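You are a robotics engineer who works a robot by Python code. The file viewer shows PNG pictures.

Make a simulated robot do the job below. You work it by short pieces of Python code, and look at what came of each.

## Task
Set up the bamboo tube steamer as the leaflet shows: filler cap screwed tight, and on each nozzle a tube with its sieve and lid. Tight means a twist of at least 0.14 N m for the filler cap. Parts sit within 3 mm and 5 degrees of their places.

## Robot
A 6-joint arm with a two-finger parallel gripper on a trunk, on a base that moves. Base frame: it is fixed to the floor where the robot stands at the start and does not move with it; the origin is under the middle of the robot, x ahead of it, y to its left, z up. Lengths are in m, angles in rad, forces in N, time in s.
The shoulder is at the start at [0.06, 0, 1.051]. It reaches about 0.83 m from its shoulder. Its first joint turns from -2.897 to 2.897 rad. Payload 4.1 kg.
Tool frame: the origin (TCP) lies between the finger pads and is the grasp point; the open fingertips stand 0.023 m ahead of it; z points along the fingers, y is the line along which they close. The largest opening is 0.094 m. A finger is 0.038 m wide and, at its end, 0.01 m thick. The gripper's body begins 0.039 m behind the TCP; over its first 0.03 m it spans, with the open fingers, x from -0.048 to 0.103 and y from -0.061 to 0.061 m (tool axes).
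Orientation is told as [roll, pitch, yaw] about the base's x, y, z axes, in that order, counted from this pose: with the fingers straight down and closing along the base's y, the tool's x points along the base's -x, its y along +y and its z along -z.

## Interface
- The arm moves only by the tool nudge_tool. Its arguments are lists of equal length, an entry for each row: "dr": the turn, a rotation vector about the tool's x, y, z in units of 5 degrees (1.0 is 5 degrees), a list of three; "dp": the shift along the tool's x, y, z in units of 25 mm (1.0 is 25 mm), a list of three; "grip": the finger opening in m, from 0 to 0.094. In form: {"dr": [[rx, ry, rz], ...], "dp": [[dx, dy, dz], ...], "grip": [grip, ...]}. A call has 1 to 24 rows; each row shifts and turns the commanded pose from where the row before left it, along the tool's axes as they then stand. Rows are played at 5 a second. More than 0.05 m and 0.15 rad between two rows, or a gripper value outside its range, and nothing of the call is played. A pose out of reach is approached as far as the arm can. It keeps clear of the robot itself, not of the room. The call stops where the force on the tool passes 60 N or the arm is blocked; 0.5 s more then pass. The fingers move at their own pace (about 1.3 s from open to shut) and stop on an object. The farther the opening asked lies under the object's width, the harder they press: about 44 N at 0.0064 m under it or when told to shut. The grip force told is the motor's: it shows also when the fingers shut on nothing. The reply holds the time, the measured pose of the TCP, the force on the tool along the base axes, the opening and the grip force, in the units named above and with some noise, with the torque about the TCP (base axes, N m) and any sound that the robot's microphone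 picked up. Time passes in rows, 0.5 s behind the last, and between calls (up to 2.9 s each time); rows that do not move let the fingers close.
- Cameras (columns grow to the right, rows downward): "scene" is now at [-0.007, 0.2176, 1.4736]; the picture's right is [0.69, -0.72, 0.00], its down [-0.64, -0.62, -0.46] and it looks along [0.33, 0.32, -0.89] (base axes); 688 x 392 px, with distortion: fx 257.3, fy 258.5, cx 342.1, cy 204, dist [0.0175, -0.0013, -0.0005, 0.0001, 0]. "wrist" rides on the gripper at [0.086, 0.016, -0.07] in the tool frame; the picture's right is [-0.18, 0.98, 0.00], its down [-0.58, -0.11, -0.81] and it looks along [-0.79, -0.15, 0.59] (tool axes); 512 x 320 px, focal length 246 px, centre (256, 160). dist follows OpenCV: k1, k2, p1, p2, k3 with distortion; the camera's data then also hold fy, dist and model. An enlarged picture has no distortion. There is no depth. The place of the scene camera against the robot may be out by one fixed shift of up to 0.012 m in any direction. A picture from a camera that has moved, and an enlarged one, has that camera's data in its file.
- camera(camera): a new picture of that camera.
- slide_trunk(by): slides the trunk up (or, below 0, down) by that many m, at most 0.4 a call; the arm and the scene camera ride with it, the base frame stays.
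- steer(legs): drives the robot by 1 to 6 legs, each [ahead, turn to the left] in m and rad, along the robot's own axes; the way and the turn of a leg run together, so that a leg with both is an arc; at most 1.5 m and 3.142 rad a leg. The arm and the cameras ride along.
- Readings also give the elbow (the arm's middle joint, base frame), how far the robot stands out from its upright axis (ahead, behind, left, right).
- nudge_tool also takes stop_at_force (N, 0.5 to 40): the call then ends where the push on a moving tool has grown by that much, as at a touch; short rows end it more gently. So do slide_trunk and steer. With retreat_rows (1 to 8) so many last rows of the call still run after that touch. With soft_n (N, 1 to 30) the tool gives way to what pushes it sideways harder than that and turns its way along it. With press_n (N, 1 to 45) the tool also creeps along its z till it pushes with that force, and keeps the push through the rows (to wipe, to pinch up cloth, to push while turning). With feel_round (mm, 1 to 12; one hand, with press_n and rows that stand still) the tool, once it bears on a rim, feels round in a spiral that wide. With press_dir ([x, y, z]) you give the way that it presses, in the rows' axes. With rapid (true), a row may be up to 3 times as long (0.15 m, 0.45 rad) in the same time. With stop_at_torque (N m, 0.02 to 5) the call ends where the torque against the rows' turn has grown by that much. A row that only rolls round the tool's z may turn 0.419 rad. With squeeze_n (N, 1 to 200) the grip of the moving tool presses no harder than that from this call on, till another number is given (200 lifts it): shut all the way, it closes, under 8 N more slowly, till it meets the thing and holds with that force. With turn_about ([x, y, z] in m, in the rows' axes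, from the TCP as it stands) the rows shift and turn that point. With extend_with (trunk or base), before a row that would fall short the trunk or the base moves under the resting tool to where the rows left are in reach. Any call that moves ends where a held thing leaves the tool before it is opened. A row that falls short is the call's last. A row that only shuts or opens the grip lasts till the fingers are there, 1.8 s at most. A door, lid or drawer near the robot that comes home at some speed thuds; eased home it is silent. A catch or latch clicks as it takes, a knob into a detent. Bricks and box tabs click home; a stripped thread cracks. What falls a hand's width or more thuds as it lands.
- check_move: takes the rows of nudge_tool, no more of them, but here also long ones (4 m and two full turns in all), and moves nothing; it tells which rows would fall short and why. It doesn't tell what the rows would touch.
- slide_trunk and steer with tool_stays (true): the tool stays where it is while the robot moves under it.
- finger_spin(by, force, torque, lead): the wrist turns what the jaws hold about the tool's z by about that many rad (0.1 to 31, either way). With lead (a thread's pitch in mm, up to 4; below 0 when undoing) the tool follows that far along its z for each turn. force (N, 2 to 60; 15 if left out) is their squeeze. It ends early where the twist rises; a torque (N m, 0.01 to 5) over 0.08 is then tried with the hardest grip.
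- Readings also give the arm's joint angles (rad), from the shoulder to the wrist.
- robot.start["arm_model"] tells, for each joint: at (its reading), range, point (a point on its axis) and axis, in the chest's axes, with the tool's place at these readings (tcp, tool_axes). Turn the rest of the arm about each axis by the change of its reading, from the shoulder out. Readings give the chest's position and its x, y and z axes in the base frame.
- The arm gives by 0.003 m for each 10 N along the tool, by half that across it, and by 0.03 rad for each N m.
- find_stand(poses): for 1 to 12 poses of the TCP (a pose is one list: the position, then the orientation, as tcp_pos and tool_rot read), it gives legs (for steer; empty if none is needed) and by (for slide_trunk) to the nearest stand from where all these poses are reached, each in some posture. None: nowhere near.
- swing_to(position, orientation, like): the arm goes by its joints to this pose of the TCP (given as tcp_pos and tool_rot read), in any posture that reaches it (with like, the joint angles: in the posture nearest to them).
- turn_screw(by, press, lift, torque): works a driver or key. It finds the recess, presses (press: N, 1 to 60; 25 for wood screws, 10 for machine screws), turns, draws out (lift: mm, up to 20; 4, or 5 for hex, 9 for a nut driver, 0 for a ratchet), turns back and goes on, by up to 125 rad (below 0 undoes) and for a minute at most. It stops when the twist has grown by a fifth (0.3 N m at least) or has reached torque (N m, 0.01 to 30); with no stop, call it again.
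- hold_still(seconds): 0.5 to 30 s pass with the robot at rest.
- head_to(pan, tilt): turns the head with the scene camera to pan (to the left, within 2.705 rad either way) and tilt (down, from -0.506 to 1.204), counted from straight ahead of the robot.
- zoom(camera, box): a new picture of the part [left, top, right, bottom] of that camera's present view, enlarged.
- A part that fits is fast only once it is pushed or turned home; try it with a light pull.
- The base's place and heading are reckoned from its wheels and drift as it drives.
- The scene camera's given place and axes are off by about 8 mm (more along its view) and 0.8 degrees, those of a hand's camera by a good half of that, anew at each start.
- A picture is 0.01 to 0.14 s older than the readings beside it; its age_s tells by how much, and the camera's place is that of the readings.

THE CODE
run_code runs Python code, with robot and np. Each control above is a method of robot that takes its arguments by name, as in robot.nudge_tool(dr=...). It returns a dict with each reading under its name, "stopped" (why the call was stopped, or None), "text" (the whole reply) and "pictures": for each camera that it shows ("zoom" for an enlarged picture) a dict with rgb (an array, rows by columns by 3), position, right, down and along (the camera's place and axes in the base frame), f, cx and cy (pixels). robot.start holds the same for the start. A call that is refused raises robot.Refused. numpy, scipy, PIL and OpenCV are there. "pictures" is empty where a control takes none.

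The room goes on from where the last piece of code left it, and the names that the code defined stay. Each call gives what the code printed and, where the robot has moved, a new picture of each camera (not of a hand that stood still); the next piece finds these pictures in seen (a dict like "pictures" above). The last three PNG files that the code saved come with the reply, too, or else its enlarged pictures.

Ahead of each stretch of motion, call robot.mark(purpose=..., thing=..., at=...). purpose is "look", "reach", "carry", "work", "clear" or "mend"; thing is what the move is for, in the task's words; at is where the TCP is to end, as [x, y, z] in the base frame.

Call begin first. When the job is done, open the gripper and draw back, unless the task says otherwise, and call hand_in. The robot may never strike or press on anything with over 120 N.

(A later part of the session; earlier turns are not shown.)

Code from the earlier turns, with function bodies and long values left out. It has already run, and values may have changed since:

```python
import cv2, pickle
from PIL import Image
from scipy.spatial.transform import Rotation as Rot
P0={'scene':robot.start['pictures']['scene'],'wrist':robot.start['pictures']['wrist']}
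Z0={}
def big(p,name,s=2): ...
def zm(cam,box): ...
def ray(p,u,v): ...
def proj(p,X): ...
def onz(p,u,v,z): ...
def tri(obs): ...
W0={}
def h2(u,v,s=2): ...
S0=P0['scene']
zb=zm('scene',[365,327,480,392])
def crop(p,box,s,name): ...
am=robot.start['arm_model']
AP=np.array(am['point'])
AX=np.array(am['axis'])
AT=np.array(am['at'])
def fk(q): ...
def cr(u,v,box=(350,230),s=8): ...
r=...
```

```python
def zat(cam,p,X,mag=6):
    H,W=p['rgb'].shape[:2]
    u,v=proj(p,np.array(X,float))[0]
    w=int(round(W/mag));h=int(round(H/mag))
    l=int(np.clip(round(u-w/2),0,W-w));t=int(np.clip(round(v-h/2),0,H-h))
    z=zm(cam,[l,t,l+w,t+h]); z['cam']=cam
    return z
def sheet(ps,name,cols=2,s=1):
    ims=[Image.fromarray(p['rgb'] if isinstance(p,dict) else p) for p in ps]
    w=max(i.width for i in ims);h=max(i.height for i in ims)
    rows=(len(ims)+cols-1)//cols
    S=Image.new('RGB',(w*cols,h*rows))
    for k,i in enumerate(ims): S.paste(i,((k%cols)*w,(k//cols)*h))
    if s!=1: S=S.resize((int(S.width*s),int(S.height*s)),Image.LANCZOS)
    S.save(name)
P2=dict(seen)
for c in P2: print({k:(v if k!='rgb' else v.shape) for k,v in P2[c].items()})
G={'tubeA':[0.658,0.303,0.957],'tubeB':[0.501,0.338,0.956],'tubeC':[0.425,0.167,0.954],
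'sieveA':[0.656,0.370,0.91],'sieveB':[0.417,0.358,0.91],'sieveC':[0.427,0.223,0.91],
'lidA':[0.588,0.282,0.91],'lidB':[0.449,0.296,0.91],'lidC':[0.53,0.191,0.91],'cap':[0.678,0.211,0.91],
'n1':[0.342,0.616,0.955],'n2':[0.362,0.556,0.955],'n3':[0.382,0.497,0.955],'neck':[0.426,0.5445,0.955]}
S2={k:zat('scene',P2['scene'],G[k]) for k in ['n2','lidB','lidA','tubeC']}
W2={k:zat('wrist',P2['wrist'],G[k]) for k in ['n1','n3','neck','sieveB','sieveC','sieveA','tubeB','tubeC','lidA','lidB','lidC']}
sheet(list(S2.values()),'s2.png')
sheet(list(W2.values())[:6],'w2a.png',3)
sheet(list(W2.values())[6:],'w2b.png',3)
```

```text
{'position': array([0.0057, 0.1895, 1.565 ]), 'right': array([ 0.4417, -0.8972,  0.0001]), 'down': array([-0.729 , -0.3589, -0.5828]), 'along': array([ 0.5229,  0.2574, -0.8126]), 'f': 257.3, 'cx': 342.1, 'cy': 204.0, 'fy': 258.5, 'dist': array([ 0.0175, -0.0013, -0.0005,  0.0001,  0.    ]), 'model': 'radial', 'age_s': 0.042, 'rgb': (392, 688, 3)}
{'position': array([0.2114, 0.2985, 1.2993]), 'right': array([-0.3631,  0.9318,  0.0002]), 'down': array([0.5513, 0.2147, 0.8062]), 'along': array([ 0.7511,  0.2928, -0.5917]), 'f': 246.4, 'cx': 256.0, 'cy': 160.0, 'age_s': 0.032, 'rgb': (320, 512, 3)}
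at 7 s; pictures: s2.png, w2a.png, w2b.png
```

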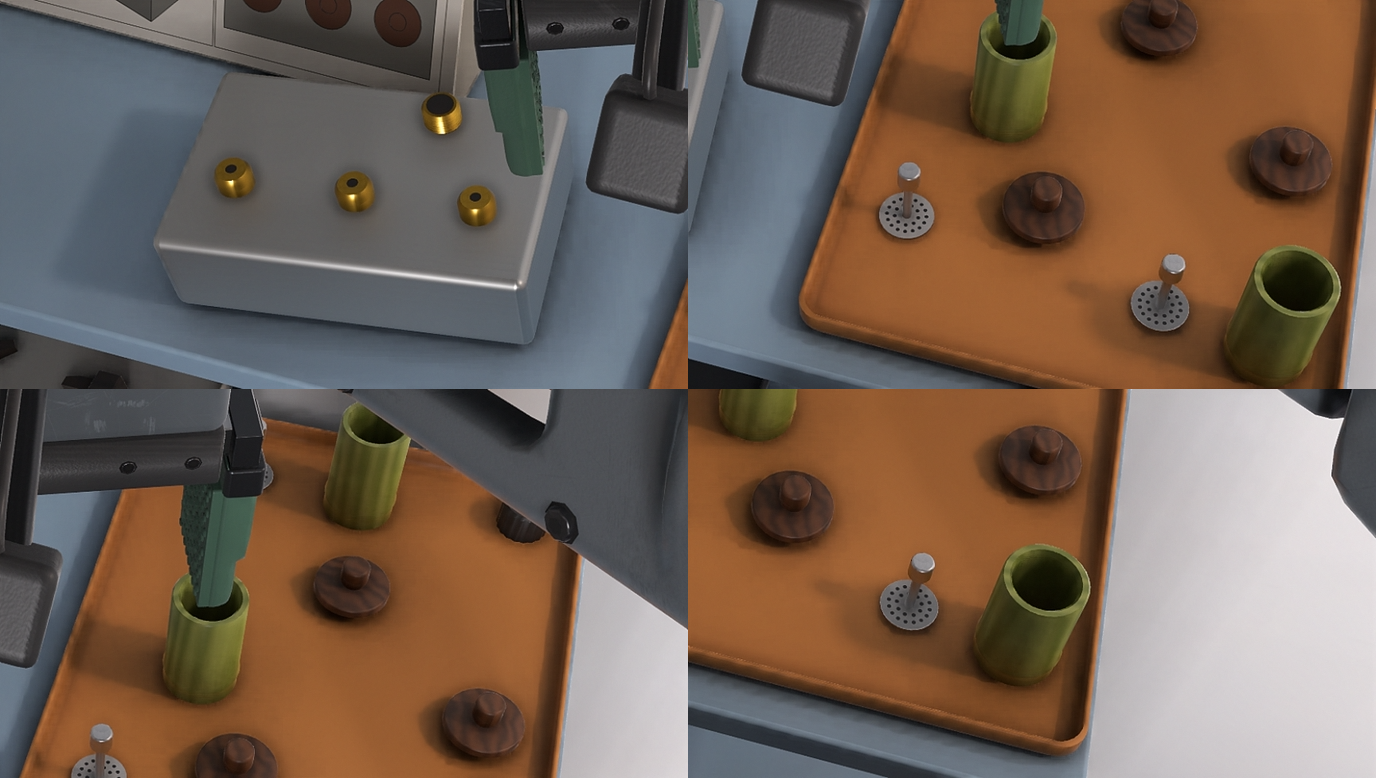

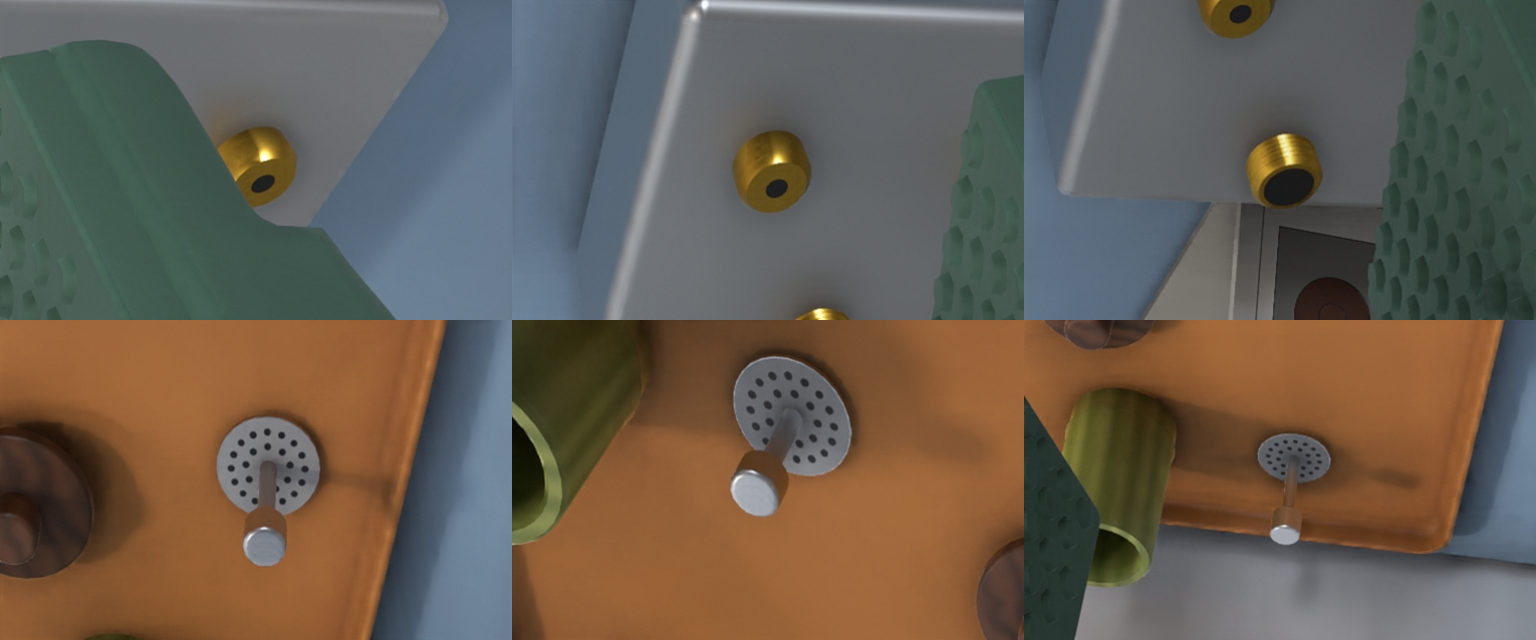

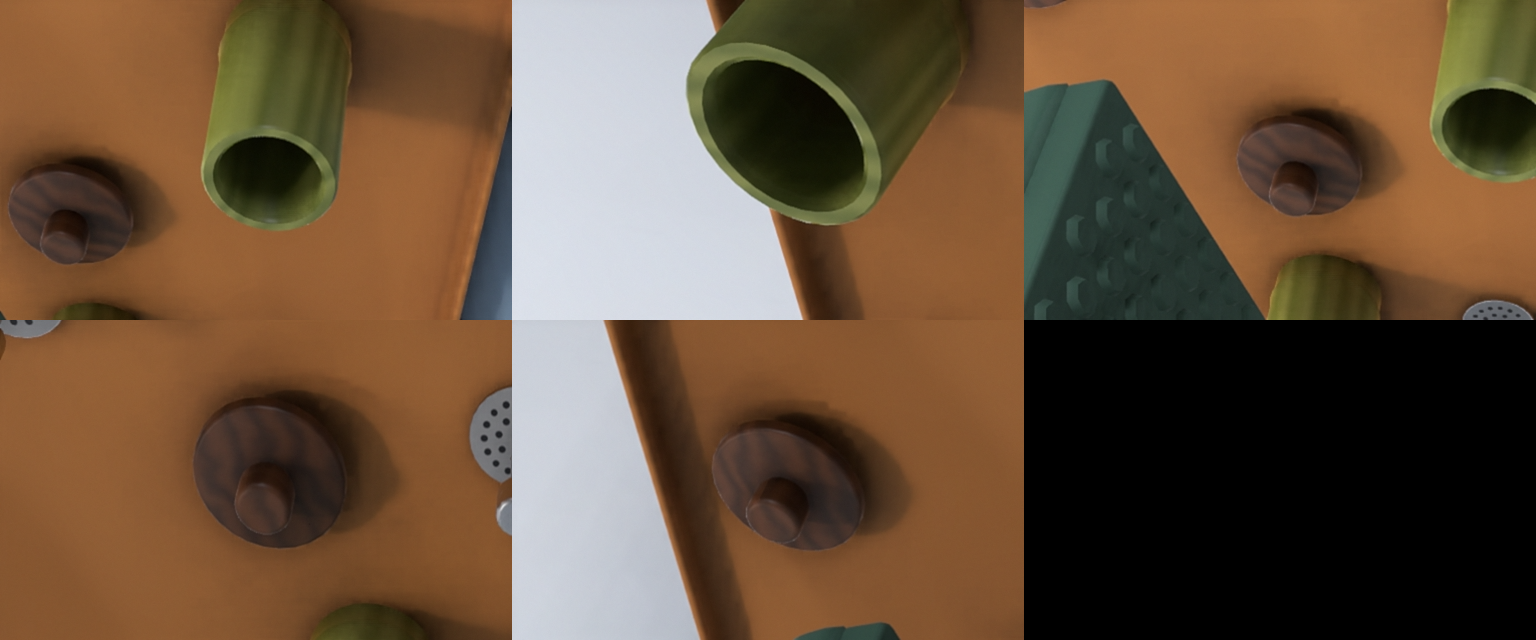

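```python
from scipy.optimize import least_squares
from scipy.ndimage import map_coordinates, gaussian_filter
def circ(c,r,ang,R=None):
    P=np.stack([r*np.cos(ang),r*np.sin(ang),0*ang],-1)
    if R is not None: P=P@R.T
    return np.array(c)+P
def edges(img,uv,nn,w,pol=0):
    ts=np.arange(-w-1,w+1.01,0.25)
    pts=uv[:,None,:]+nn[:,None,:]*ts[None,:,None]-0.5
    prof=np.stack([map_coordinates(img[...,k],[pts[...,1],pts[...,0]],order=1,mode='nearest') for k in range(3)],-1)
    g=prof[:,8:]-prof[:,:-8]; tt=ts[4:-4]
    m=np.linalg.norm(g,axis=-1)
    if pol: m=np.clip(pol*g.sum(-1),0,None)/1.7
    wgt=np.exp(-0.5*(tt/(1.2*w))**2)
    i=np.argmax(m*wgt,1); mm=m[np.arange(len(i)),i]
    off=np.zeros(len(i))
    for k in range(len(i)):
        a,b=max(0,i[k]-4),min(len(tt),i[k]+5); ww=np.clip(m[k,a:b]-0.6*mm[k],0,None)
        off[k]=(ww*tt[a:b]).sum()/ww.sum() if ww.sum()>0 else 0
    H,W=img.shape[:2]
    ok=(uv[:,0]>3)&(uv[:,0]<W-3)&(uv[:,1]>3)&(uv[:,1]<H-3)&(mm>6)
    return uv+nn*off[:,None],mm,ok
def fitc(p,c,r,pol=0,ws=(6,3,2),arc=None,fixr=False,R=None,search=0):
    """horizontal circle; arc = angle range (deg) about the direction away from the camera"""
    img=gaussian_filter(p['rgb'].astype(float),(0.7,0.7,0))
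    c=np.array(c,float); a0=np.arctan2(*(c-p['position'])[[1,0]])
    if arc is None: ang=np.linspace(0,2*np.pi,120,endpoint=False)
    else:
        arcs=arc if isinstance(arc[0],(tuple,list)) else [arc]
        ang=np.concatenate([a0+np.radians(np.arange(a,b,3)) for a,b in arcs])
    def nrm(c,r):
        uv=proj(p,circ(c,r,ang,R)); t=proj(p,circ(c,r,ang+1e-3,R))-uv
        n=np.stack([t[:,1],-t[:,0]],-1); n/=np.linalg.norm(n,axis=1)[:,None]
        n*=np.sign(((uv-proj(p,c))*n).sum(1))[:,None]
        return uv,n
    if search:
        im2=gaussian_filter(p['rgb'].astype(float),(1.2,1.2,0)); gy,gx=np.gradient(im2,axis=(0,1))
        uv,n=nrm(c,r); d=np.arange(-search,search+1,1.0); DU,DV=np.meshgrid(d,d)
        U=np.round(uv[None,:,0]+DU.ravel()[:,None]-.5).astype(int);V=np.round(uv[None,:,1]+DV.ravel()[:,None]-.5).astype(int)
        ins=(U>=0)&(U<img.shape[1])&(V>=0)&(V<img.shape[0]);U=np.clip(U,0,img.shape[1]-1);V=np.clip(V,0,img.shape[0]-1)
        g=gx[V,U]*n[None,:,0,None]+gy[V,U]*n[None,:,1,None]
        m=np.clip(pol*g.sum(-1),0,None) if pol else np.linalg.norm(g,axis=-1)
        k=np.argmax((np.sqrt(m)*ins).sum(1)); u0,v0=proj(p,c)[0]
        c=onz(p,u0+DU.ravel()[k],v0+DV.ravel()[k],c[2])
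    for w in ws:
        uv,n=nrm(c,r); e,mm,ok=edges(img,uv,n,w,pol)
        def res(x):
            return ((proj(p,circ([x[0],x[1],c[2]],r if fixr else x[2],ang,R))-e)*n).sum(1)[ok]
        s=least_squares(res,[c[0],c[1],r],loss='cauchy',f_scale=0.5,x_scale=1e-3)
        c=np.array([s.x[0],s.x[1],c[2]]); r=r if fixr else s.x[2]
    inl=np.abs(s.fun)<0.9
    return dict(p=p,c=c,r=r,uv=proj(p,c)[0],e=e[ok][inl],n=n[ok][inl],ang=ang[ok][inl],frac=inl.sum()/len(ang),rms=float(np.sqrt((s.fun[inl]**2).mean())),R=R)
def show(fs,name,cols=5,size=280):
    out=[]
    for nm,f in fs:
        uv=proj(f['p'],circ(f['c'],f['r'],np.linspace(0,6.283,40),f.get('R'))); h=max(np.ptp(uv[:,0]),np.ptp(uv[:,1]))*0.6+12
        s=size/(2*h); u0,v0=f['uv']-h
        M=np.array([[s,0,-s*(u0-.5)-.5],[0,s,-s*(v0-.5)-.5]])
        im=cv2.warpAffine(f['p']['rgb'],M,(size,size),flags=cv2.INTER_CUBIC)
        im=(255*(im/255.)**0.7).astype(np.uint8)
        for q in uv: cv2.circle(im,(int((q[0]-u0)*s),int((q[1]-v0)*s)),1,(255,0,0),-1)
        for q in f['e'][::2]: cv2.circle(im,(int((q[0]-u0)*s),int((q[1]-v0)*s)),0,(0,255,255),-1)
        cv2.putText(im,'%s %.2f'%(nm,f['frac']),(3,14),0,0.5,(255,255,0),1)
        out.append(im)
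    sheet(out,name,cols)
def F(p,u,v,z,r,**k): return fitc(p,onz(p,u,v,z),r,**k)
OBS=[]  # (view, feature, fit)
L=[('s2','n1',F(S2['n2'],231,169,0.955,0.0028,pol=1,ws=(3,2,2))),('s2','n2',F(S2['n2'],353,183,0.955,0.0028,pol=1,ws=(3,2,2))),('s2','n3',F(S2['n2'],476,197,0.955,0.0028,pol=1,ws=(3,2,2))),
('s2','neck',F(S2['n2'],440,105,0.955,0.0068,pol=1,ws=(3,2,2))),
('s2','discB',F(S2['lidB'],907-688,215,0.888,0.014,pol=-1)),('s2','discC',F(S2['lidB'],1160-688,306,0.888,0.014,pol=-1)),
('s2','inC',F(S2['lidB'],1297-688,282,0.955,0.0155,pol=1)),
('s2','lidB',F(S2['lidB'],1043-688,205,0.90,0.021,arc=[(-100,-25),(25,100)],ws=(3,2,2))),
('w2','n1',F(W2['n1'],263,184,0.955,0.0028,pol=1,ws=(3,2,2))),('w2','n3',F(W2['n3'],777-512,188,0.955,0.0028,pol=1,ws=(3,2,2))),('w2','neck',F(W2['neck'],1288-1024,186,0.955,0.0068,pol=1,ws=(3,2,2))),
('w2','discB',F(W2['sieveB'],269,467-320,0.888,0.014)),('w2','discC',F(W2['sieveC'],792-512,416-320,0.888,0.014)),('w2','discA',F(W2['sieveA'],1294-1024,458-320,0.888,0.014)),
('w2','inB',F(W2['tubeB'],267,180,0.955,0.0155,pol=1)),('w2','inC',F(W2['tubeC'],783-512,138,0.955,0.0155,pol=1,search=8)),
]
for v,n,f in L: print(v,n,f['c'],round(f['r'],5),round(f['frac'],2),round(f['rms'],2))
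show([(v+n,f) for v,n,f in L],'fit.png')
```

```text
s2 n1 [0.3497 0.6146 0.955 ] 0.00281 1.0 0.04
s2 n2 [0.3693 0.5542 0.955 ] 0.00283 1.0 0.05
s2 n3 [0.3889 0.4938 0.955 ] 0.0028 1.0 0.04
s2 neck [0.434  0.5413 0.955 ] 0.00794 1.0 0.41
s2 discB [0.4228 0.3546 0.888 ] 0.01448 0.98 0.12
s2 discC [0.4296 0.2168 0.888 ] 0.0147 0.95 0.15
s2 inC [0.428 0.162 0.955] 0.01636 1.0 0.23
s2 lidB [0.4526 0.2903 0.9   ] 0.02095 1.0 0.18
w2 n1 [0.3469 0.6251 0.955 ] 0.00284 1.0 0.06
w2 n3 [0.3878 0.5036 0.955 ] 0.00283 1.0 0.06
w2 neck [0.4327 0.5532 0.955 ] 0.00729 0.88 0.11
w2 discB [0.4232 0.3637 0.888 ] 0.01462 0.9 0.15
w2 discC [0.4316 0.2252 0.888 ] 0.01473 0.91 0.17
w2 discA [0.6656 0.3773 0.888 ] 0.01488 0.95 0.11
w2 inB [0.5096 0.3432 0.955 ] 0.01651 0.82 0.29
w2 inC [0.4309 0.1701 0.955 ] 0.01651 0.82 0.31
at 7 s; pictures: fit.png
```

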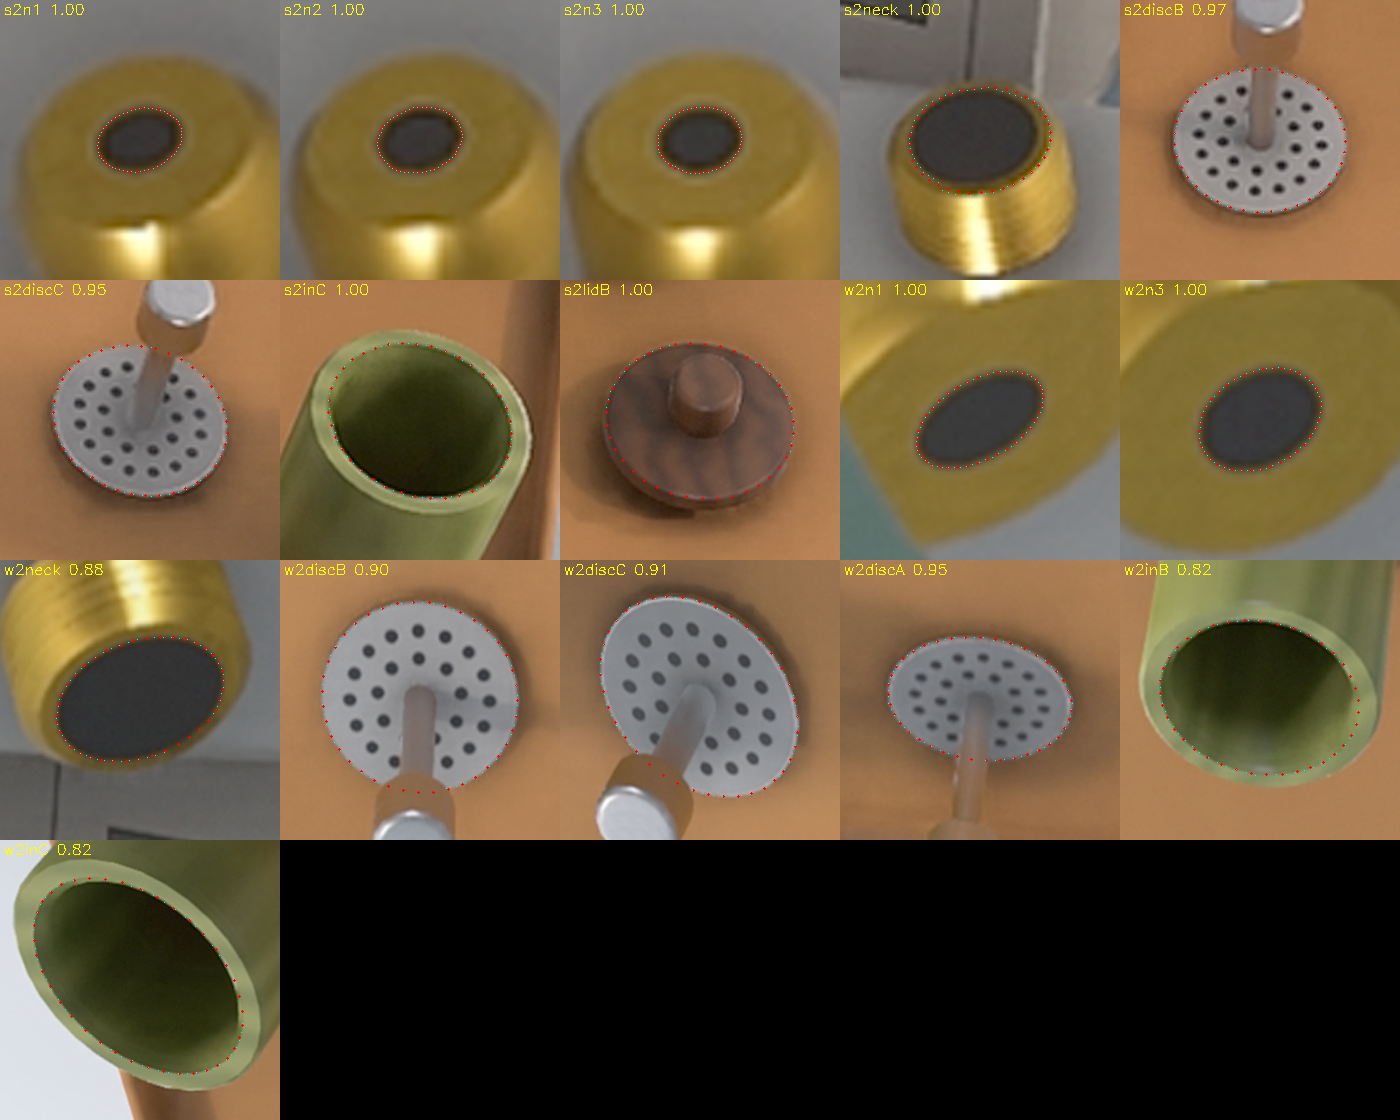

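```python
L[3]=('s2','neck',F(S2['n2'],439.5,104.5,0.955,0.0071,pol=1,ws=(1.5,1.5),arc=[(50,140),(215,310)]))
LA=dict(arc=[(-100,-30),(30,100)],ws=(4,2,2))
L+=[('s2','lidA',F(S2['lidA'],351,585-389,0.90,0.021,**LA)),('s2','lidC',F(S2['lidB'],1290-688,160,0.90,0.021,**LA)),
('w2','lidA',F(W2['lidA'],1299-1024,170,0.90,0.021,**LA)),('w2','lidB',F(W2['lidB'],269,477-320,0.90,0.021,**LA)),('w2','lidC',F(W2['lidC'],786-512,489-320,0.90,0.021,**LA)),
('s2','inB',F(S2['lidB'],1016-688,35,0.955,0.0164,pol=1,arc=(70,290),ws=(4,2,2))),
('s0','n1',F(Z0['base'],227,143,0.955,0.0028,pol=1,ws=(3,2,2))),('s0','n2',F(Z0['base'],318,176,0.955,0.0028,pol=1,ws=(3,2,2))),('s0','n3',F(Z0['base'],413,209.5,0.955,0.0028,pol=1,ws=(3,2,2))),
('s0','neck',F(Z0['base'],402,130.5,0.955,0.0071,pol=1,ws=(2,1.5,1.5),arc=[(50,140),(215,310)])),
('s0','discA',F(Z0['t1'],167,137,0.888,0.0146,pol=-1)),('s0','discB',F(Z0['t2'],167,255,0.888,0.0146,pol=-1)),('s0','discC',F(Z0['t3'],242,180,0.888,0.0146,pol=-1)),
('s0','inA',F(Z0['t1'],356,98,0.955,0.0164,pol=1,ws=(3,2,2))),('s0','inB',F(Z0['t2'],362,75,0.955,0.0164,pol=1,ws=(3,2,2))),('s0','inC',F(Z0['t3'],409,186,0.955,0.0164,pol=1,ws=(3,2,2))),
('s0','lidA',F(Z0['t1'],257,289,0.90,0.021,**LA)),('s0','lidB',F(Z0['t2'],330,282,0.90,0.021,**LA)),('s0','lidC',F(Z0['t3'],424,73,0.90,0.021,**LA)),
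('s0','cap',F(Z0['t1'],509.5,243.5,0.912,0.0135,arc=(-100,100),ws=(3,2,2))),
('w0','discC',F(W0['a'],283,100.5,0.888,0.0146)),('w0','inC',F(W0['a'],137.5,241,0.955,0.0164,pol=1,search=5)),
('w0','lidB',F(W0['b'],188,104,0.90,0.021,**LA)),('w0','lidC',F(W0['c'],176,62,0.90,0.021,**LA)),
('w0','cap',F(W0['c'],213.5,269.5,0.912,0.0135,arc=(-100,100),ws=(3,2,2))),
]
for v,n,f in L[16:]+[L[3]]: print(v,n,f['c'],round(f['r'],5),round(f['frac'],2),round(f['rms'],2))
show([(v+n,f) for v,n,f in L[16:]+[L[3]]],'fit.png',cols=7,size=200)
```

```text
s2 lidA [0.5972 0.278  0.9   ] 0.02083 0.94 0.25
s2 lidC [0.5372 0.1836 0.9   ] 0.02131 0.98 0.34
w2 lidA [0.5996 0.289  0.9   ] 0.02084 0.98 0.36
w2 lidB [0.454  0.2997 0.9   ] 0.02105 1.0 0.24
w2 lidC [0.5408 0.1935 0.9   ] 0.02121 0.98 0.3
s2 inB [0.5081 0.3332 0.955 ] 0.01635 0.92 0.29
s0 n1 [0.342 0.616 0.955] 0.00276 1.0 0.05
s0 n2 [0.3619 0.5562 0.955 ] 0.00279 1.0 0.04
s0 n3 [0.3818 0.4963 0.955 ] 0.00279 1.0 0.03
s0 neck [0.4268 0.5441 0.955 ] 0.00784 1.0 0.19
s0 discA [0.6568 0.3702 0.888 ] 0.0147 0.97 0.15
s0 discB [0.4171 0.3586 0.888 ] 0.01446 0.97 0.15
s0 discC [0.4247 0.2215 0.888 ] 0.01465 0.95 0.15
s0 inA [0.6604 0.303  0.955 ] 0.01643 0.86 0.24
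s0 inB [0.5015 0.3376 0.955 ] 0.01629 0.91 0.28
s0 inC [0.4229 0.167  0.955 ] 0.01629 0.94 0.26
s0 lidA [0.591  0.2832 0.9   ] 0.0206 1.0 0.25
s0 lidB [0.447  0.2948 0.9   ] 0.02072 1.0 0.17
s0 lidC [0.5322 0.1892 0.9   ] 0.02102 1.0 0.32
s0 cap [0.6833 0.2114 0.912 ] 0.01313 0.91 0.22
w0 discC [0.4301 0.2249 0.888 ] 0.01468 0.93 0.16
w0 inC [0.4296 0.1696 0.955 ] 0.01626 0.88 0.29
w0 lidB [0.4519 0.2977 0.9   ] 0.02083 0.88 0.24
w0 lidC [0.5383 0.1933 0.9   ] 0.02109 0.92 0.37
w0 cap [0.6894 0.2166 0.912 ] 0.01312 0.96 0.2
s2 neck [0.4341 0.5417 0.955 ] 0.00756 0.87 0.31
at 7 s; pictures: fit.png
```

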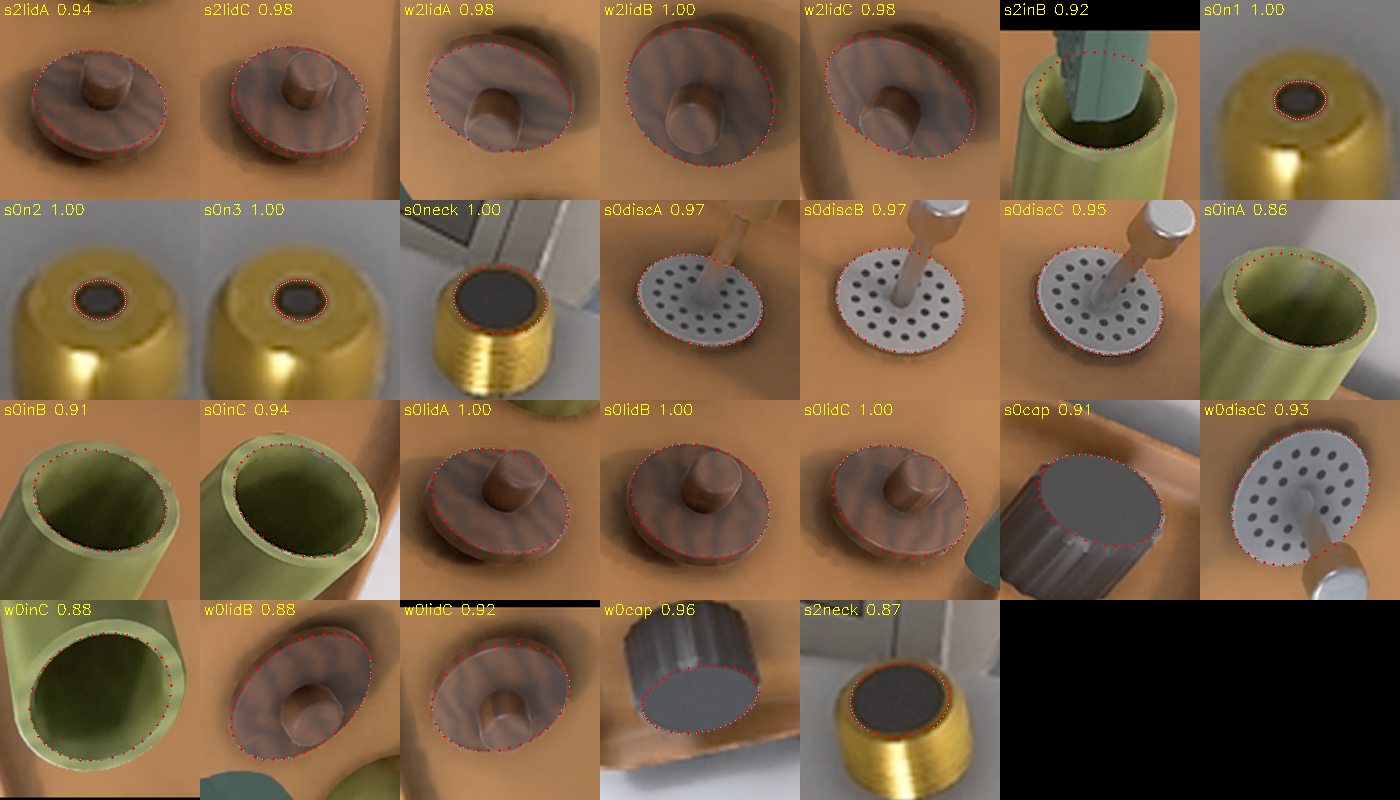

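```python
OBS=list(L)
import re
def grp(n):
    if n in GRP: return GRP[n]
    return re.sub(r'[ABC123]$','',n)
GRP={}
def camR(p):
    M=np.array([p['right'],p['down'],p['along']],float).T
    U,_,Vt=np.linalg.svd(M); return U@Vt
SIG={}
def BA(verbose=True):
    views=sorted({v for v,_,_ in OBS}); feats=sorted({n for _,n,_ in OBS}); groups=sorted({grp(n) for n in feats})
    idx={};x0=[];sg=[]
    def add(k,val,s):
        idx[k]=slice(len(x0),len(x0)+len(val)); x0.extend(val); sg.extend(s)
    add('w',[0]*6,[.004]*3+[.006]*3); add('s',[0]*6,[.008]*3+[.012]*3); add('sh',[0]*3,[.006]*3); add('odo',[0]*3,[.004,.004,.01])
    for v in views: add(('v',v),[0]*6,[.0009]*3+[.001 if v[0]=='w' else .0015]*3)
    for n in feats: add(('f',n),list(np.mean([f['c'][:2] for _,m,f in OBS if m==n],0)),[1,1])
    for g in groups: add(('g',g),[np.mean([f['c'][2] for _,m,f in OBS if grp(m)==g]),np.mean([f['r'] for _,m,f in OBS if grp(m)==g])],[1,1])
    x0=np.array(x0,float);sg=np.array(sg)
    pre=[]
    for v,n,f in OBS:
        p=f['p'];R=camR(p);Xc=(f['c']-p['position'])@np.array([p['right'],p['down'],p['along']]).T
        pre.append((Xc[:2]/Xc[2],f['r']/Xc[2],SIG.get((v,n),0.5 if grp(n) in('n','disc') else 0.9)/1480*max(1,0.25/Xc[2])))
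    vp={v:[f['p'] for vv,_,f in OBS if vv==v][0] for v in views}; vR={v:camR(vp[v]) for v in views}
    def pose(x,v):
        R=vR[v];o=np.array(vp[v]['position']);m=x[idx[v[0]]];d=x[idx[('v',v)]]
        o=o+R@m[:3]+d[:3];R=Rot.from_rotvec(d[3:]).as_matrix()@R@Rot.from_rotvec(m[3:]).as_matrix()
        early=v[1:] in('0','1')
        if v[0]=='s': o=o+Rot.from_rotvec([0,0,0 if early else .557]).apply(x[idx['sh']])
        if early:
            od=x[idx['odo']];Q=Rot.from_rotvec([0,0,od[2]]).as_matrix();o=Q@o+[od[0],od[1],0];R=Q@R
        return o,R
    def res(x):
        ps={v:pose(x,v) for v in views};out=[]
        for (v,n,f),(xy,rr,s) in zip(OBS,pre):
            o,R=ps[v];g=x[idx[('g',grp(n))]];Xc=(np.r_[x[idx[('f',n)]],g[0]]-o)@R
            out+=list((Xc[:2]/Xc[2]-xy)/s)+[(g[1]/Xc[2]-rr)/(s*0.8) if rr>0 else 0]
        return np.r_[out,(x-x0)/sg,EXTRA(x,idx)]
    s=least_squares(res,x0,loss='soft_l1',f_scale=2,x_scale=1e-3)
    C=np.linalg.inv(s.jac.T@s.jac);sd=np.sqrt(np.diag(C));x=s.x
    global M,MW,MS,SH,VP
    M={n:np.r_[x[idx[('f',n)]],x[idx[('g',grp(n))]][0]] for n in feats};MW=x[idx['w']];MS=x[idx['s']];SH=x[idx['sh']];VP={v:pose(x,v) for v in views}
    if verbose:
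        for k in ('w','s','sh','odo'): print(k,x[idx[k]],'+-',sd[idx[k]])
        for v in views: print(v,x[idx[('v',v)]])
        for n in feats: print(n,M[n],'r %.4f'%x[idx[('g',grp(n))]][1],'+-',np.r_[sd[idx[('f',n)]],sd[idx[('g',grp(n))]][0]])
        rr=s.fun[:3*len(OBS)].reshape(-1,3);print('rms',np.sqrt((rr**2).mean(0)))
        for (v,n,f),q in zip(OBS,rr):
            if abs(q).max()>2: print('  big',v,n,q)
def EXTRA(x,idx): return []
BA()
```

```text
w [-0.0005 -0.0006  0.0016  0.0028 -0.0011  0.0018] +- [0.0032 0.0036 0.0038 0.0038 0.0046 0.0038]
s [ 0.0002 -0.0004 -0.0074 -0.0006 -0.0091 -0.0069] +- [0.0029 0.0042 0.0052 0.0038 0.004  0.0048]
sh [-0.0001  0.0006  0.0034] +- [0.004  0.0036 0.0054]
odo [-0.0002 -0.0015 -0.0053] +- [0.002  0.0023 0.002 ]
s0 [ 0.      0.      0.0003  0.0003 -0.0001  0.    ]
s2 [-0.     -0.     -0.0002 -0.0002  0.0002  0.0001]
w0 [-0.     -0.0001  0.0001  0.0001  0.     -0.    ]
w2 [ 0.      0.0001 -0.0001 -0.0001 -0.     -0.    ]
cap [0.7106 0.2136 0.895 ] r 0.0137 +- [0.0091 0.0046 0.0071]
discA [0.6753 0.3779 0.8763] r 0.0151 +- [0.0079 0.0047 0.0062]
discB [0.428  0.3647 0.8763] r 0.0151 +- [0.0053 0.004  0.0062]
discC [0.4364 0.2229 0.8763] r 0.0151 +- [0.0053 0.0038 0.0062]
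inA [0.682  0.3084 0.9436] r 0.0169 +- [0.0079 0.0045 0.0057]
inB [0.5175 0.3436 0.9436] r 0.0169 +- [0.006  0.0041 0.0057]
inC [0.4366 0.166  0.9436] r 0.0169 +- [0.0052 0.0038 0.0057]
lidA [0.6102 0.2878 0.8862] r 0.0217 +- [0.007  0.0042 0.0061]
lidB [0.461  0.299  0.8862] r 0.0217 +- [0.0055 0.0039 0.0061]
lidC [0.5495 0.1898 0.8862] r 0.0217 +- [0.0064 0.0041 0.0061]
n1 [0.3512 0.6332 0.9439] r 0.0029 +- [0.0051 0.0058 0.0061]
n2 [0.372  0.5708 0.9439] r 0.0029 +- [0.0051 0.0053 0.0061]
n3 [0.3928 0.5084 0.9439] r 0.0029 +- [0.0051 0.0048 0.0061]
neck [0.4365 0.5563 0.9476] r 0.0076 +- [0.0058 0.0055 0.0065]
rms [0.1707 0.2157 0.5078]
at 7 s; pictures: none, as the robot has not moved
```

```python
FL=zm('wrist',[70,85,262,205]); FR=zm('wrist',[290,45,512,184])
sheet([FL,FR],'fing.png',2,1.5)
LF=zm('scene',[170,55,390,180]); big(LF,'lf.png')
# wall foot in first scene picture
for u,v in [(478,262),(560,313),(640,363)]: print('wall foot',onz(S0,u,v,0))
```

```text
wall foot [ 0.8118 -0.0778  0.    ]
wall foot [ 0.8697 -0.5207 -0.    ]
wall foot [ 0.9152 -0.8799  0.    ]
at 7 s; pictures: fing.png, lf.png
```

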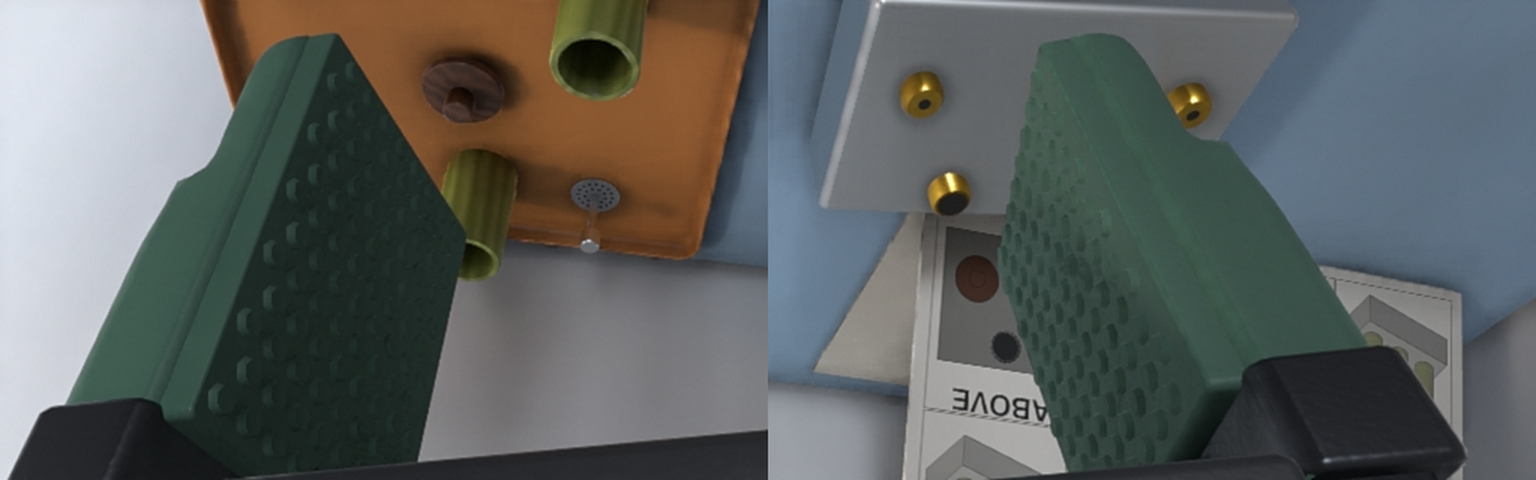

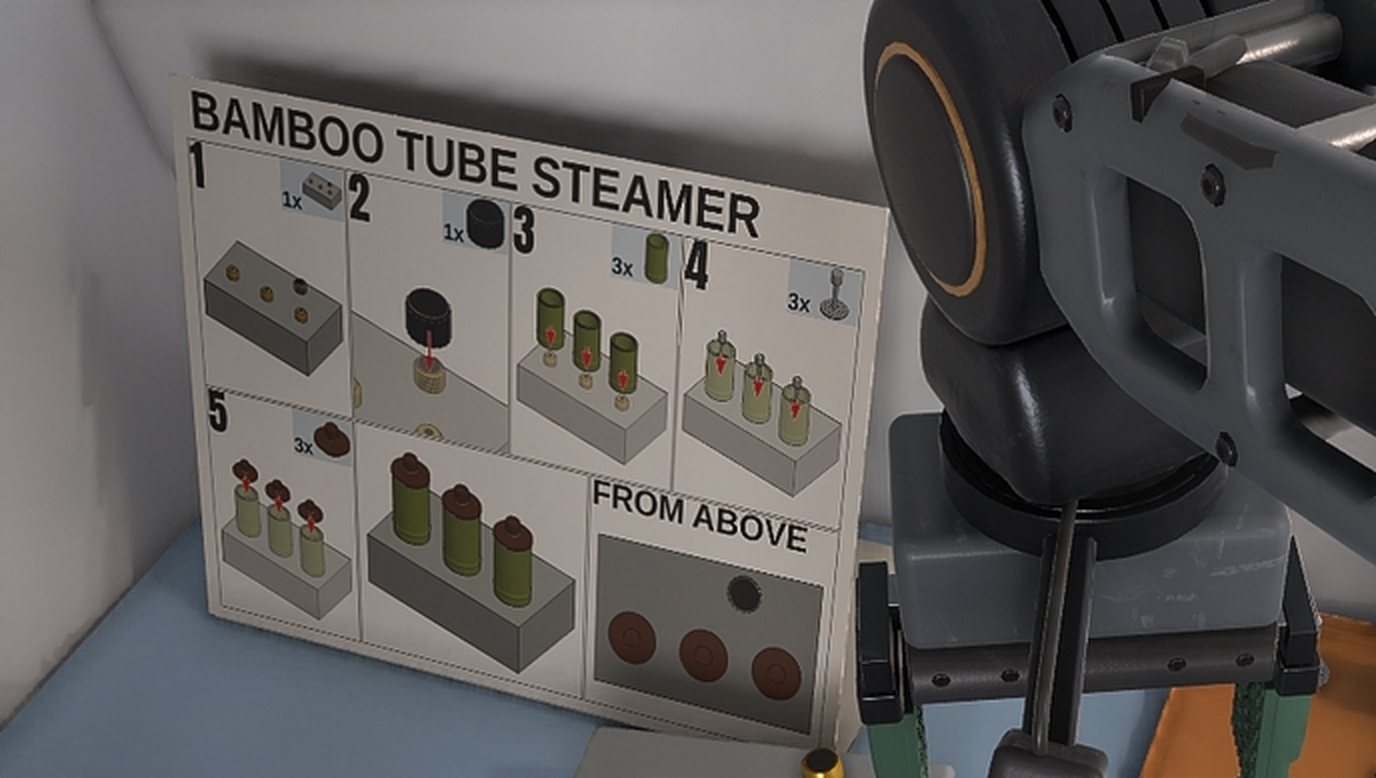

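```python
R0=np.diag([-1.,1,-1])
def RT(yaw,roll=0,pitch=0): return Rot.from_euler('xyz',[roll,pitch,yaw]).as_matrix()@R0
def rpy(R): return Rot.from_matrix(R@R0.T).as_euler('xyz')
print(RT(0).T@camR(P0['wrist'])); print(RT(0.5568).T@camR(P2['wrist']))
# nominal mount: right has no z, camera looks at the tool axis
a=np.arctan2(0.016,0.086); print(a,np.sin(a))
CW_R=RT(0).T@camR(P0['wrist']); CW_t=np.array([0.0855,0.016,-0.0705])
def toolpic(p,t=None,R=None):
    q=dict(p);R=CW_R if R is None else R;q['position']=CW_t if t is None else t;q['right'],q['down'],q['along']=R.T;return q
def ony(p,u,v,y):
    o,d=ray(p,u,v);return o+d*(y-o[1])/d[1]
for p,u,v,y in [(FL,336,35,-1),(FL,465,236,-1),(FR,1039-768,46,1),(FR,1000-768,250,1),(FL,192,412,-1),(FR,1208-768,385,1)]:
    print(ony(toolpic(p),u/1.5,v/1.5,y*0.0473))
print('leaf BL',onz(LF,208/2,612/2,0.875),'BR',onz(S2['n2'],453,100,0.875))
BL=onz(LF,208/2,612/2,0.875)
for z in (1.08,1.12,1.16): print(z,'TL',onz(LF,171/2,73/2,z),'TR',onz(LF,889/2,209/2,z))
print('BR wrist',onz(FR,(913-768)/1.5,205/1.5,0.875),'rear foot',onz(FR,(814-768)/1.5,372/1.5,0.875),'BL',onz(FR,(1461-768)/1.5,290/1.5,0.875))
```

```text
[[-0.1842 -0.5813 -0.7926]
 [ 0.9829 -0.1088 -0.1486]
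 [ 0.0002 -0.8064  0.5914]]
[[-0.1842 -0.5815 -0.7924]
 [ 0.9829 -0.1091 -0.1484]
 [-0.0002 -0.8062  0.5917]]
0.18394345653717517 0.18290791618299249
[ 0.0181 -0.0473  0.0267]
[-0.0205 -0.0473  0.0266]
[0.0275 0.0473 0.0137]
[-0.0027  0.0473  0.0135]
[ 0.0183 -0.0473 -0.026 ]
[ 0.0283  0.0473 -0.0324]
leaf BL [0.4275 0.9859 0.875 ] BR [0.4965 0.5833 0.875 ]
1.08 TL [0.6394 1.0987 1.08  ] TR [0.7013 0.6438 1.08  ]
1.12 TL [0.5871 1.0237 1.12  ] TR [0.644  0.6063 1.12  ]
1.16 TL [0.5349 0.9488 1.16  ] TR [0.5866 0.5689 1.16  ]
BR wrist [0.494  0.5893 0.875 ] rear foot [0.6704 0.6184 0.875 ] BL [0.4174 1.0038 0.875 ]
at 7 s; pictures: none, as the robot has not moved
```

```python
def zpx(cam,u,v,mag=6):
    W,H=(512,320) if cam=='wrist' else (688,392)
    w=int(round(W/mag));h=int(round(H/mag))
    l=int(np.clip(round(u-w/2),0,W-w));t=int(np.clip(round(v-h/2),0,H-h))
    return zm(cam,[l,t,l+w,t+h])
def gam(p,g=0.6): return (255*(p['rgb']/255.)**g).astype(np.uint8)
FC=[zpx('wrist',154,105),zpx('wrist',180,145),zpx('wrist',125,183),zpx('wrist',375,70),zpx('wrist',362,118),zpx('wrist',415,160)]
sheet([gam(p) for p in FC],'fc.png',3)
```

```text
at 7 s; pictures: fc.png
```

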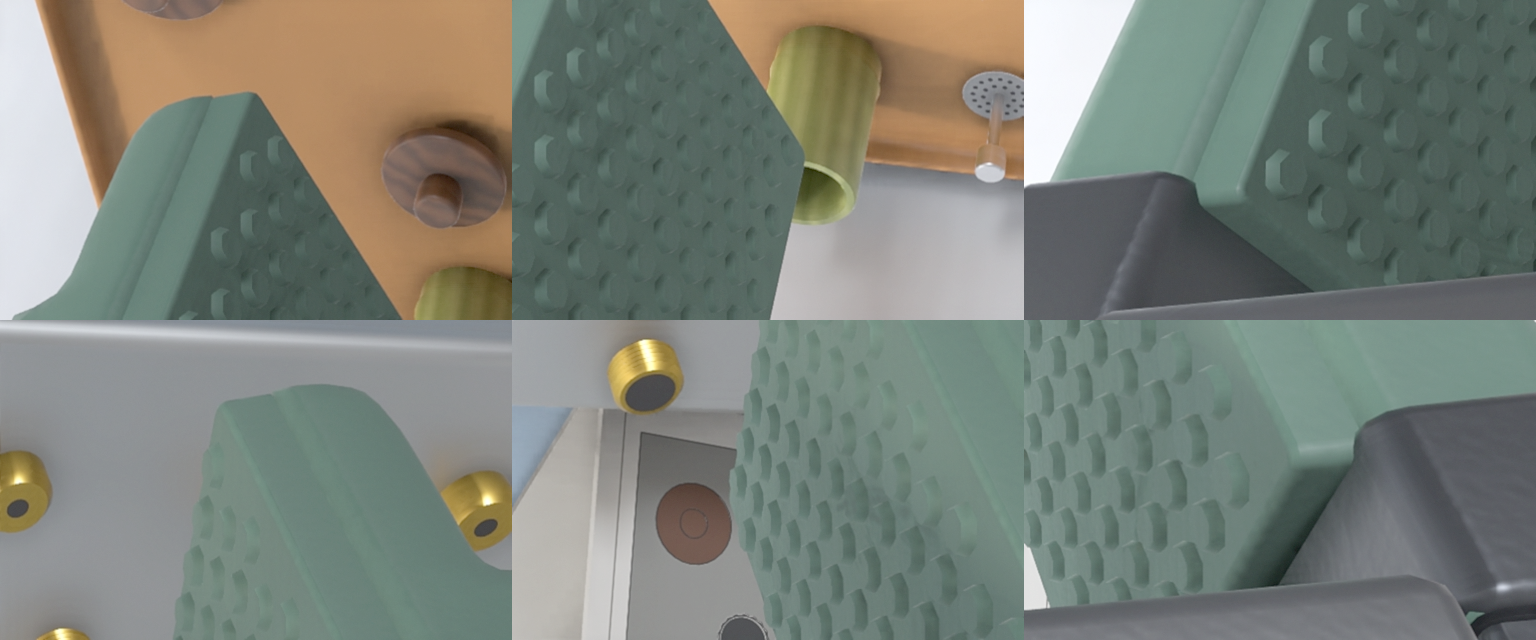

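```python
CW_t=np.array([0.0857,0.0161,-0.0703])
CW_R=Rot.from_matrix([RT(0).T@camR(P0['wrist']),RT(0.5568).T@camR(P2['wrist'])]).mean().as_matrix()
FOB=[(FC[0],256,90,(1,-1,0)),(FC[1],806-512,155,(-1,-1,0)),(FC[2],1240-1024,195,(1,-1,1)),(FC[3],217,402-320,(1,1,0)),(FC[5],1298-1024,455-320,(1,1,1))]
def fres(m,q):
    t=CW_t+CW_R@m[:3];R=CW_R@Rot.from_rotvec(m[3:]).as_matrix();out=[]
    for p,u,v,(sx,sy,rt) in FOB:
        Xc=(np.array([sx*q[0],sy*q[1],q[3] if rt else q[2]])-t)@R
        out+=[(Xc[0]/Xc[2]*p['f']+p['cx']-u)/3,(Xc[1]/Xc[2]*p['f']+p['cy']-v)/3]
    return np.r_[out,(q[0]-.019)/.0004,(q[1]-.0476)/.0006,(q[2]-.023)/.0006]
s=least_squares(lambda x:np.r_[fres(x[:6],x[6:]),x[:3]/.004,x[3:6]/.006],[0]*6+[.019,.0476,.023,-.028],x_scale=1e-3)
print(s.x,np.sqrt(np.diag(np.linalg.inv(s.jac.T@s.jac))),s.fun,CW_t+CW_R@s.x[:3],sep='\n')
s2_=least_squares(lambda x:np.r_[fres(x[:6],x[6:]),x[:6]/.1],s.x,x_scale=1e-3)
FM=s2_.x[:6];FLc=np.linalg.cholesky(np.linalg.inv(np.linalg.inv(s2_.jac.T@s2_.jac)[:6,:6]+np.diag([.0004**2]*3+[0]*3))).T
def EXTRA(x,idx): return FLc@(x[idx['w']]-FM)
BA()
```

```text
[-0.003   0.0029  0.0022  0.0053  0.001   0.0027  0.0188  0.0479  0.023  -0.0284]
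[0.0005 0.0008 0.0013 0.0039 0.004  0.0018 0.0003 0.0005 0.0006 0.0008]
[-0.4461 -0.2412  0.0893  0.2635  0.3136 -0.0453  0.4939 -0.3812 -0.4033  0.3498 -0.4844  0.4261  0.0406 -0.7471  0.7314  0.5391  0.8809  0.1669
  0.4582]
[ 0.0828  0.0125 -0.0714]
w [-0.0027  0.0028  0.0023  0.0051 -0.0007  0.0027] +- [0.0006 0.0008 0.0014 0.0033 0.0032 0.0016]
s [ 0.0014 -0.0021 -0.0084 -0.002  -0.0104 -0.0059] +- [0.0027 0.004  0.005  0.0035 0.0033 0.0026]
sh [ 0.0009 -0.0015  0.0047] +- [0.0037 0.0026 0.0054]
odo [ 0.0005 -0.0009 -0.0048] +- [0.0014 0.0021 0.0019]
s0 [-0.      0.      0.0004  0.0004 -0.0001 -0.0001]
s2 [ 0.0001 -0.     -0.0003 -0.0003  0.0002  0.0002]
w0 [ 0.     -0.     -0.0001  0.      0.0001  0.    ]
w2 [-0.0001  0.0001  0.     -0.0001 -0.0001 -0.0001]
cap [0.7128 0.2123 0.8963] r 0.0137 +- [0.0071 0.0022 0.0055]
discA [0.6772 0.3765 0.8778] r 0.0151 +- [0.0057 0.0021 0.0045]
discB [0.4304 0.3635 0.8778] r 0.0151 +- [0.003  0.0016 0.0045]
discC [0.4387 0.2215 0.8778] r 0.0151 +- [0.003  0.0016 0.0045]
inA [0.6843 0.3071 0.945 ] r 0.0169 +- [0.0057 0.0019 0.0039]
inB [0.5201 0.3424 0.945 ] r 0.0169 +- [0.0038 0.0016 0.0039]
inC [0.4391 0.1646 0.945 ] r 0.0169 +- [0.003  0.0019 0.0039]
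lidA [0.6124 0.2865 0.8877] r 0.0217 +- [0.0049 0.0018 0.0044]
lidB [0.4633 0.2978 0.8877] r 0.0217 +- [0.0033 0.0015 0.0044]
lidC [0.5518 0.1885 0.8877] r 0.0217 +- [0.0042 0.002  0.0044]
n1 [0.3537 0.6325 0.9455] r 0.0029 +- [0.0026 0.004  0.0042]
n2 [0.3745 0.5699 0.9455] r 0.0029 +- [0.0027 0.0033 0.0042]
n3 [0.3954 0.5074 0.9455] r 0.0029 +- [0.0028 0.0027 0.0042]
neck [0.4392 0.5554 0.949 ] r 0.0076 +- [0.0036 0.0036 0.0048]
rms [0.1487 0.2147 0.4999]
at 7 s; pictures: none, as the robot has not moved
```

```python
CMD={'p':np.array([0.2906,0.3296,1.2287]),'R':RT(0.557),'g':0.094}
LOG=[]
def rows_from(poses,p=None,R=None):
    p=CMD['p'] if p is None else p;R=CMD['R'] if R is None else R;dp=[];dr=[]
    for q,Q in poses:
        dp.append((R.T@(q-p)/0.025).tolist());dr.append((Rot.from_matrix(R.T@Q).as_rotvec()/np.radians(5)).tolist());p,R=q,Q
    return dp,dr
def path(wps,R1=None,step=0.035,rstep=0.13,blend=0.04,rspan=(0,1),nmin=2):
    P=[CMD['p']]+[np.array(w,float) for w in wps];R1=CMD['R'] if R1 is None else R1
    pts=[P[0]]
    for i in range(1,len(P)-1):
        a,b,c=P[i-1],P[i],P[i+1];la,lc=np.linalg.norm(b-a),np.linalg.norm(c-b)
        A=b+(a-b)*min(blend/la,.5);C=b+(c-b)*min(blend/lc,.5)
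        pts+=[(1-t)**2*A+2*t*(1-t)*b+t*t*C for t in np.linspace(0,1,12)]
    pts=np.array(pts+[P[-1]]);S=np.r_[0,np.cumsum(np.linalg.norm(np.diff(pts,axis=0),axis=1))]
    rv=Rot.from_matrix(R1@CMD['R'].T).as_rotvec();n=nmin
    while True:
        k=np.arange(n)+.5;w=np.minimum(1,np.minimum(k+.5,n-k+.5)/3.);u=np.cumsum(w)/w.sum()
        ur=np.clip((u-rspan[0])/(rspan[1]-rspan[0]),0,1)
        if np.diff(np.r_[0,u]).max()*S[-1]<=step and np.diff(np.r_[0,ur]).max()*np.linalg.norm(rv)<=rstep: break
        n+=1
    return [(np.array([np.interp(x*S[-1],S,pts[:,j]) for j in range(3)]),Rot.from_rotvec(rv*y).as_matrix()@CMD['R']) for x,y in zip(u,ur)]
def toolpose(p):
    R=camR(p)@CW_R.T;return np.array(p['position'])-R@CW_t,R
def report(r):
    global last
    last=r;w=r['pictures'].get('wrist') or robot.camera(camera='wrist')['pictures']['wrist']
    pc,Rc=toolpose(w);LOG.append((CMD['p'].copy(),CMD['R'].copy(),np.array(r['tcp_pos']),pc,Rc,r['joint angles'],r['chest position']))
    print('t',r['time_s'],'stop',r['stopped'],'| cmd',CMD['p'],rpy(CMD['R']),'| tcp-cmd mm',np.round((r['tcp_pos']-CMD['p'])*1e3,1),'cam-cmd',np.round((pc-CMD['p'])*1e3,1),'rot',r['tool_rot'],rpy(Rc))
    print('   F',r['contact_force'],'M',r['moment'],'w',r['gripper_width'],'gf',r['gripper_force'],'q',r['joint angles'],'trunk',r['trunk travel left (down, up)'][1])
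    known={'stopped','text','time_s','tcp_pos','tool_rot','contact_force','moment','gripper_width','gripper_force','joint angles','elbow','trunk travel left (down, up)','robot x, y, heading','stands out','chest position','chest axes','head pan, tilt','pictures'}
    for k in r:
        if k not in known: print('   ',k,r[k])
def play(poses,grip=None,**kw):
    g=CMD['g'] if grip is None else grip
    gs=list(g) if hasattr(g,'__len__') else [g]*len(poses)
    for i in range(0,len(poses),24):
        ch=poses[i:i+24];dp,dr=rows_from(ch)
        r=robot.nudge_tool(dr=dr,dp=dp,grip=[float(x) for x in gs[i:i+24]],**kw)
        CMD['p'],CMD['R'],CMD['g']=ch[-1][0].copy(),ch[-1][1].copy(),gs[i:i+24][-1]
        if r['stopped']:
            CMD['p']=np.array(r['tcp_pos']);CMD['R']=RT(r['tool_rot'][2],*r['tool_rot'][:2]);break
    report(r);return r
def chk(poses):
    dp,dr=rows_from(poses);print(robot.check_move(dr=dr,dp=dp,grip=[0.05]*len(dp))['text'])
A=np.array
chk([(A(p),RT(y)) for p,y in [([0.56,0.245,1.09],0.3),([0.713,0.212,0.98],0.18),([0.713,0.212,0.90],0.18),([0.713,0.212,1.03],0.18),([0.684,0.307,1.05],0.18),([0.684,0.307,0.94],0.18),([0.677,0.3765,0.92],0.18),([0.677,0.3765,1.02],0.18),([0.354,0.6325,1.10],1.0),([0.354,0.6325,0.99],1.8),([0.439,0.555,0.97],2.7)]])
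```

```text
every row is in reach
at 7 s; pictures: scene, wrist
```

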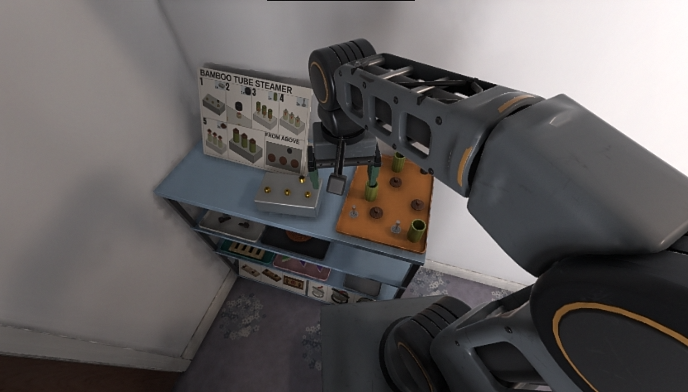

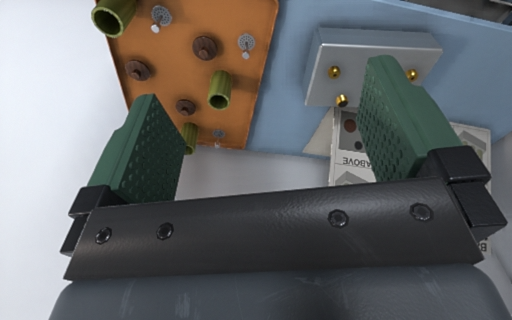

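```python
robot.mark(purpose='reach',thing='filler cap',at=[0.712,0.212,0.905])
r=play(path([[0.52,0.265,1.11]],RT(0.33)),0.094)
```

```text
t 9.7 stop None | cmd [0.52  0.265 1.11 ] [0.   0.   0.33] | tcp-cmd mm [ 1.1  0.  -1.4] cam-cmd [ 0.2  1.3 -0.4] rot [-0.003, -0.002, 0.326] [-0.0044 -0.0021  0.3261]
   F [0.0, -0.5, 0.0] M [0.02, 0.0, 0.01] w 0.0939 gf 0.1 q [0.112, 0.319, 0.0, 1.752, -0.005, 1.07, 0.119] trunk 0.029
    joints allow a turn about the tool's z of [2.793, -2.967]
at 10 s; pictures: scene, wrist
```

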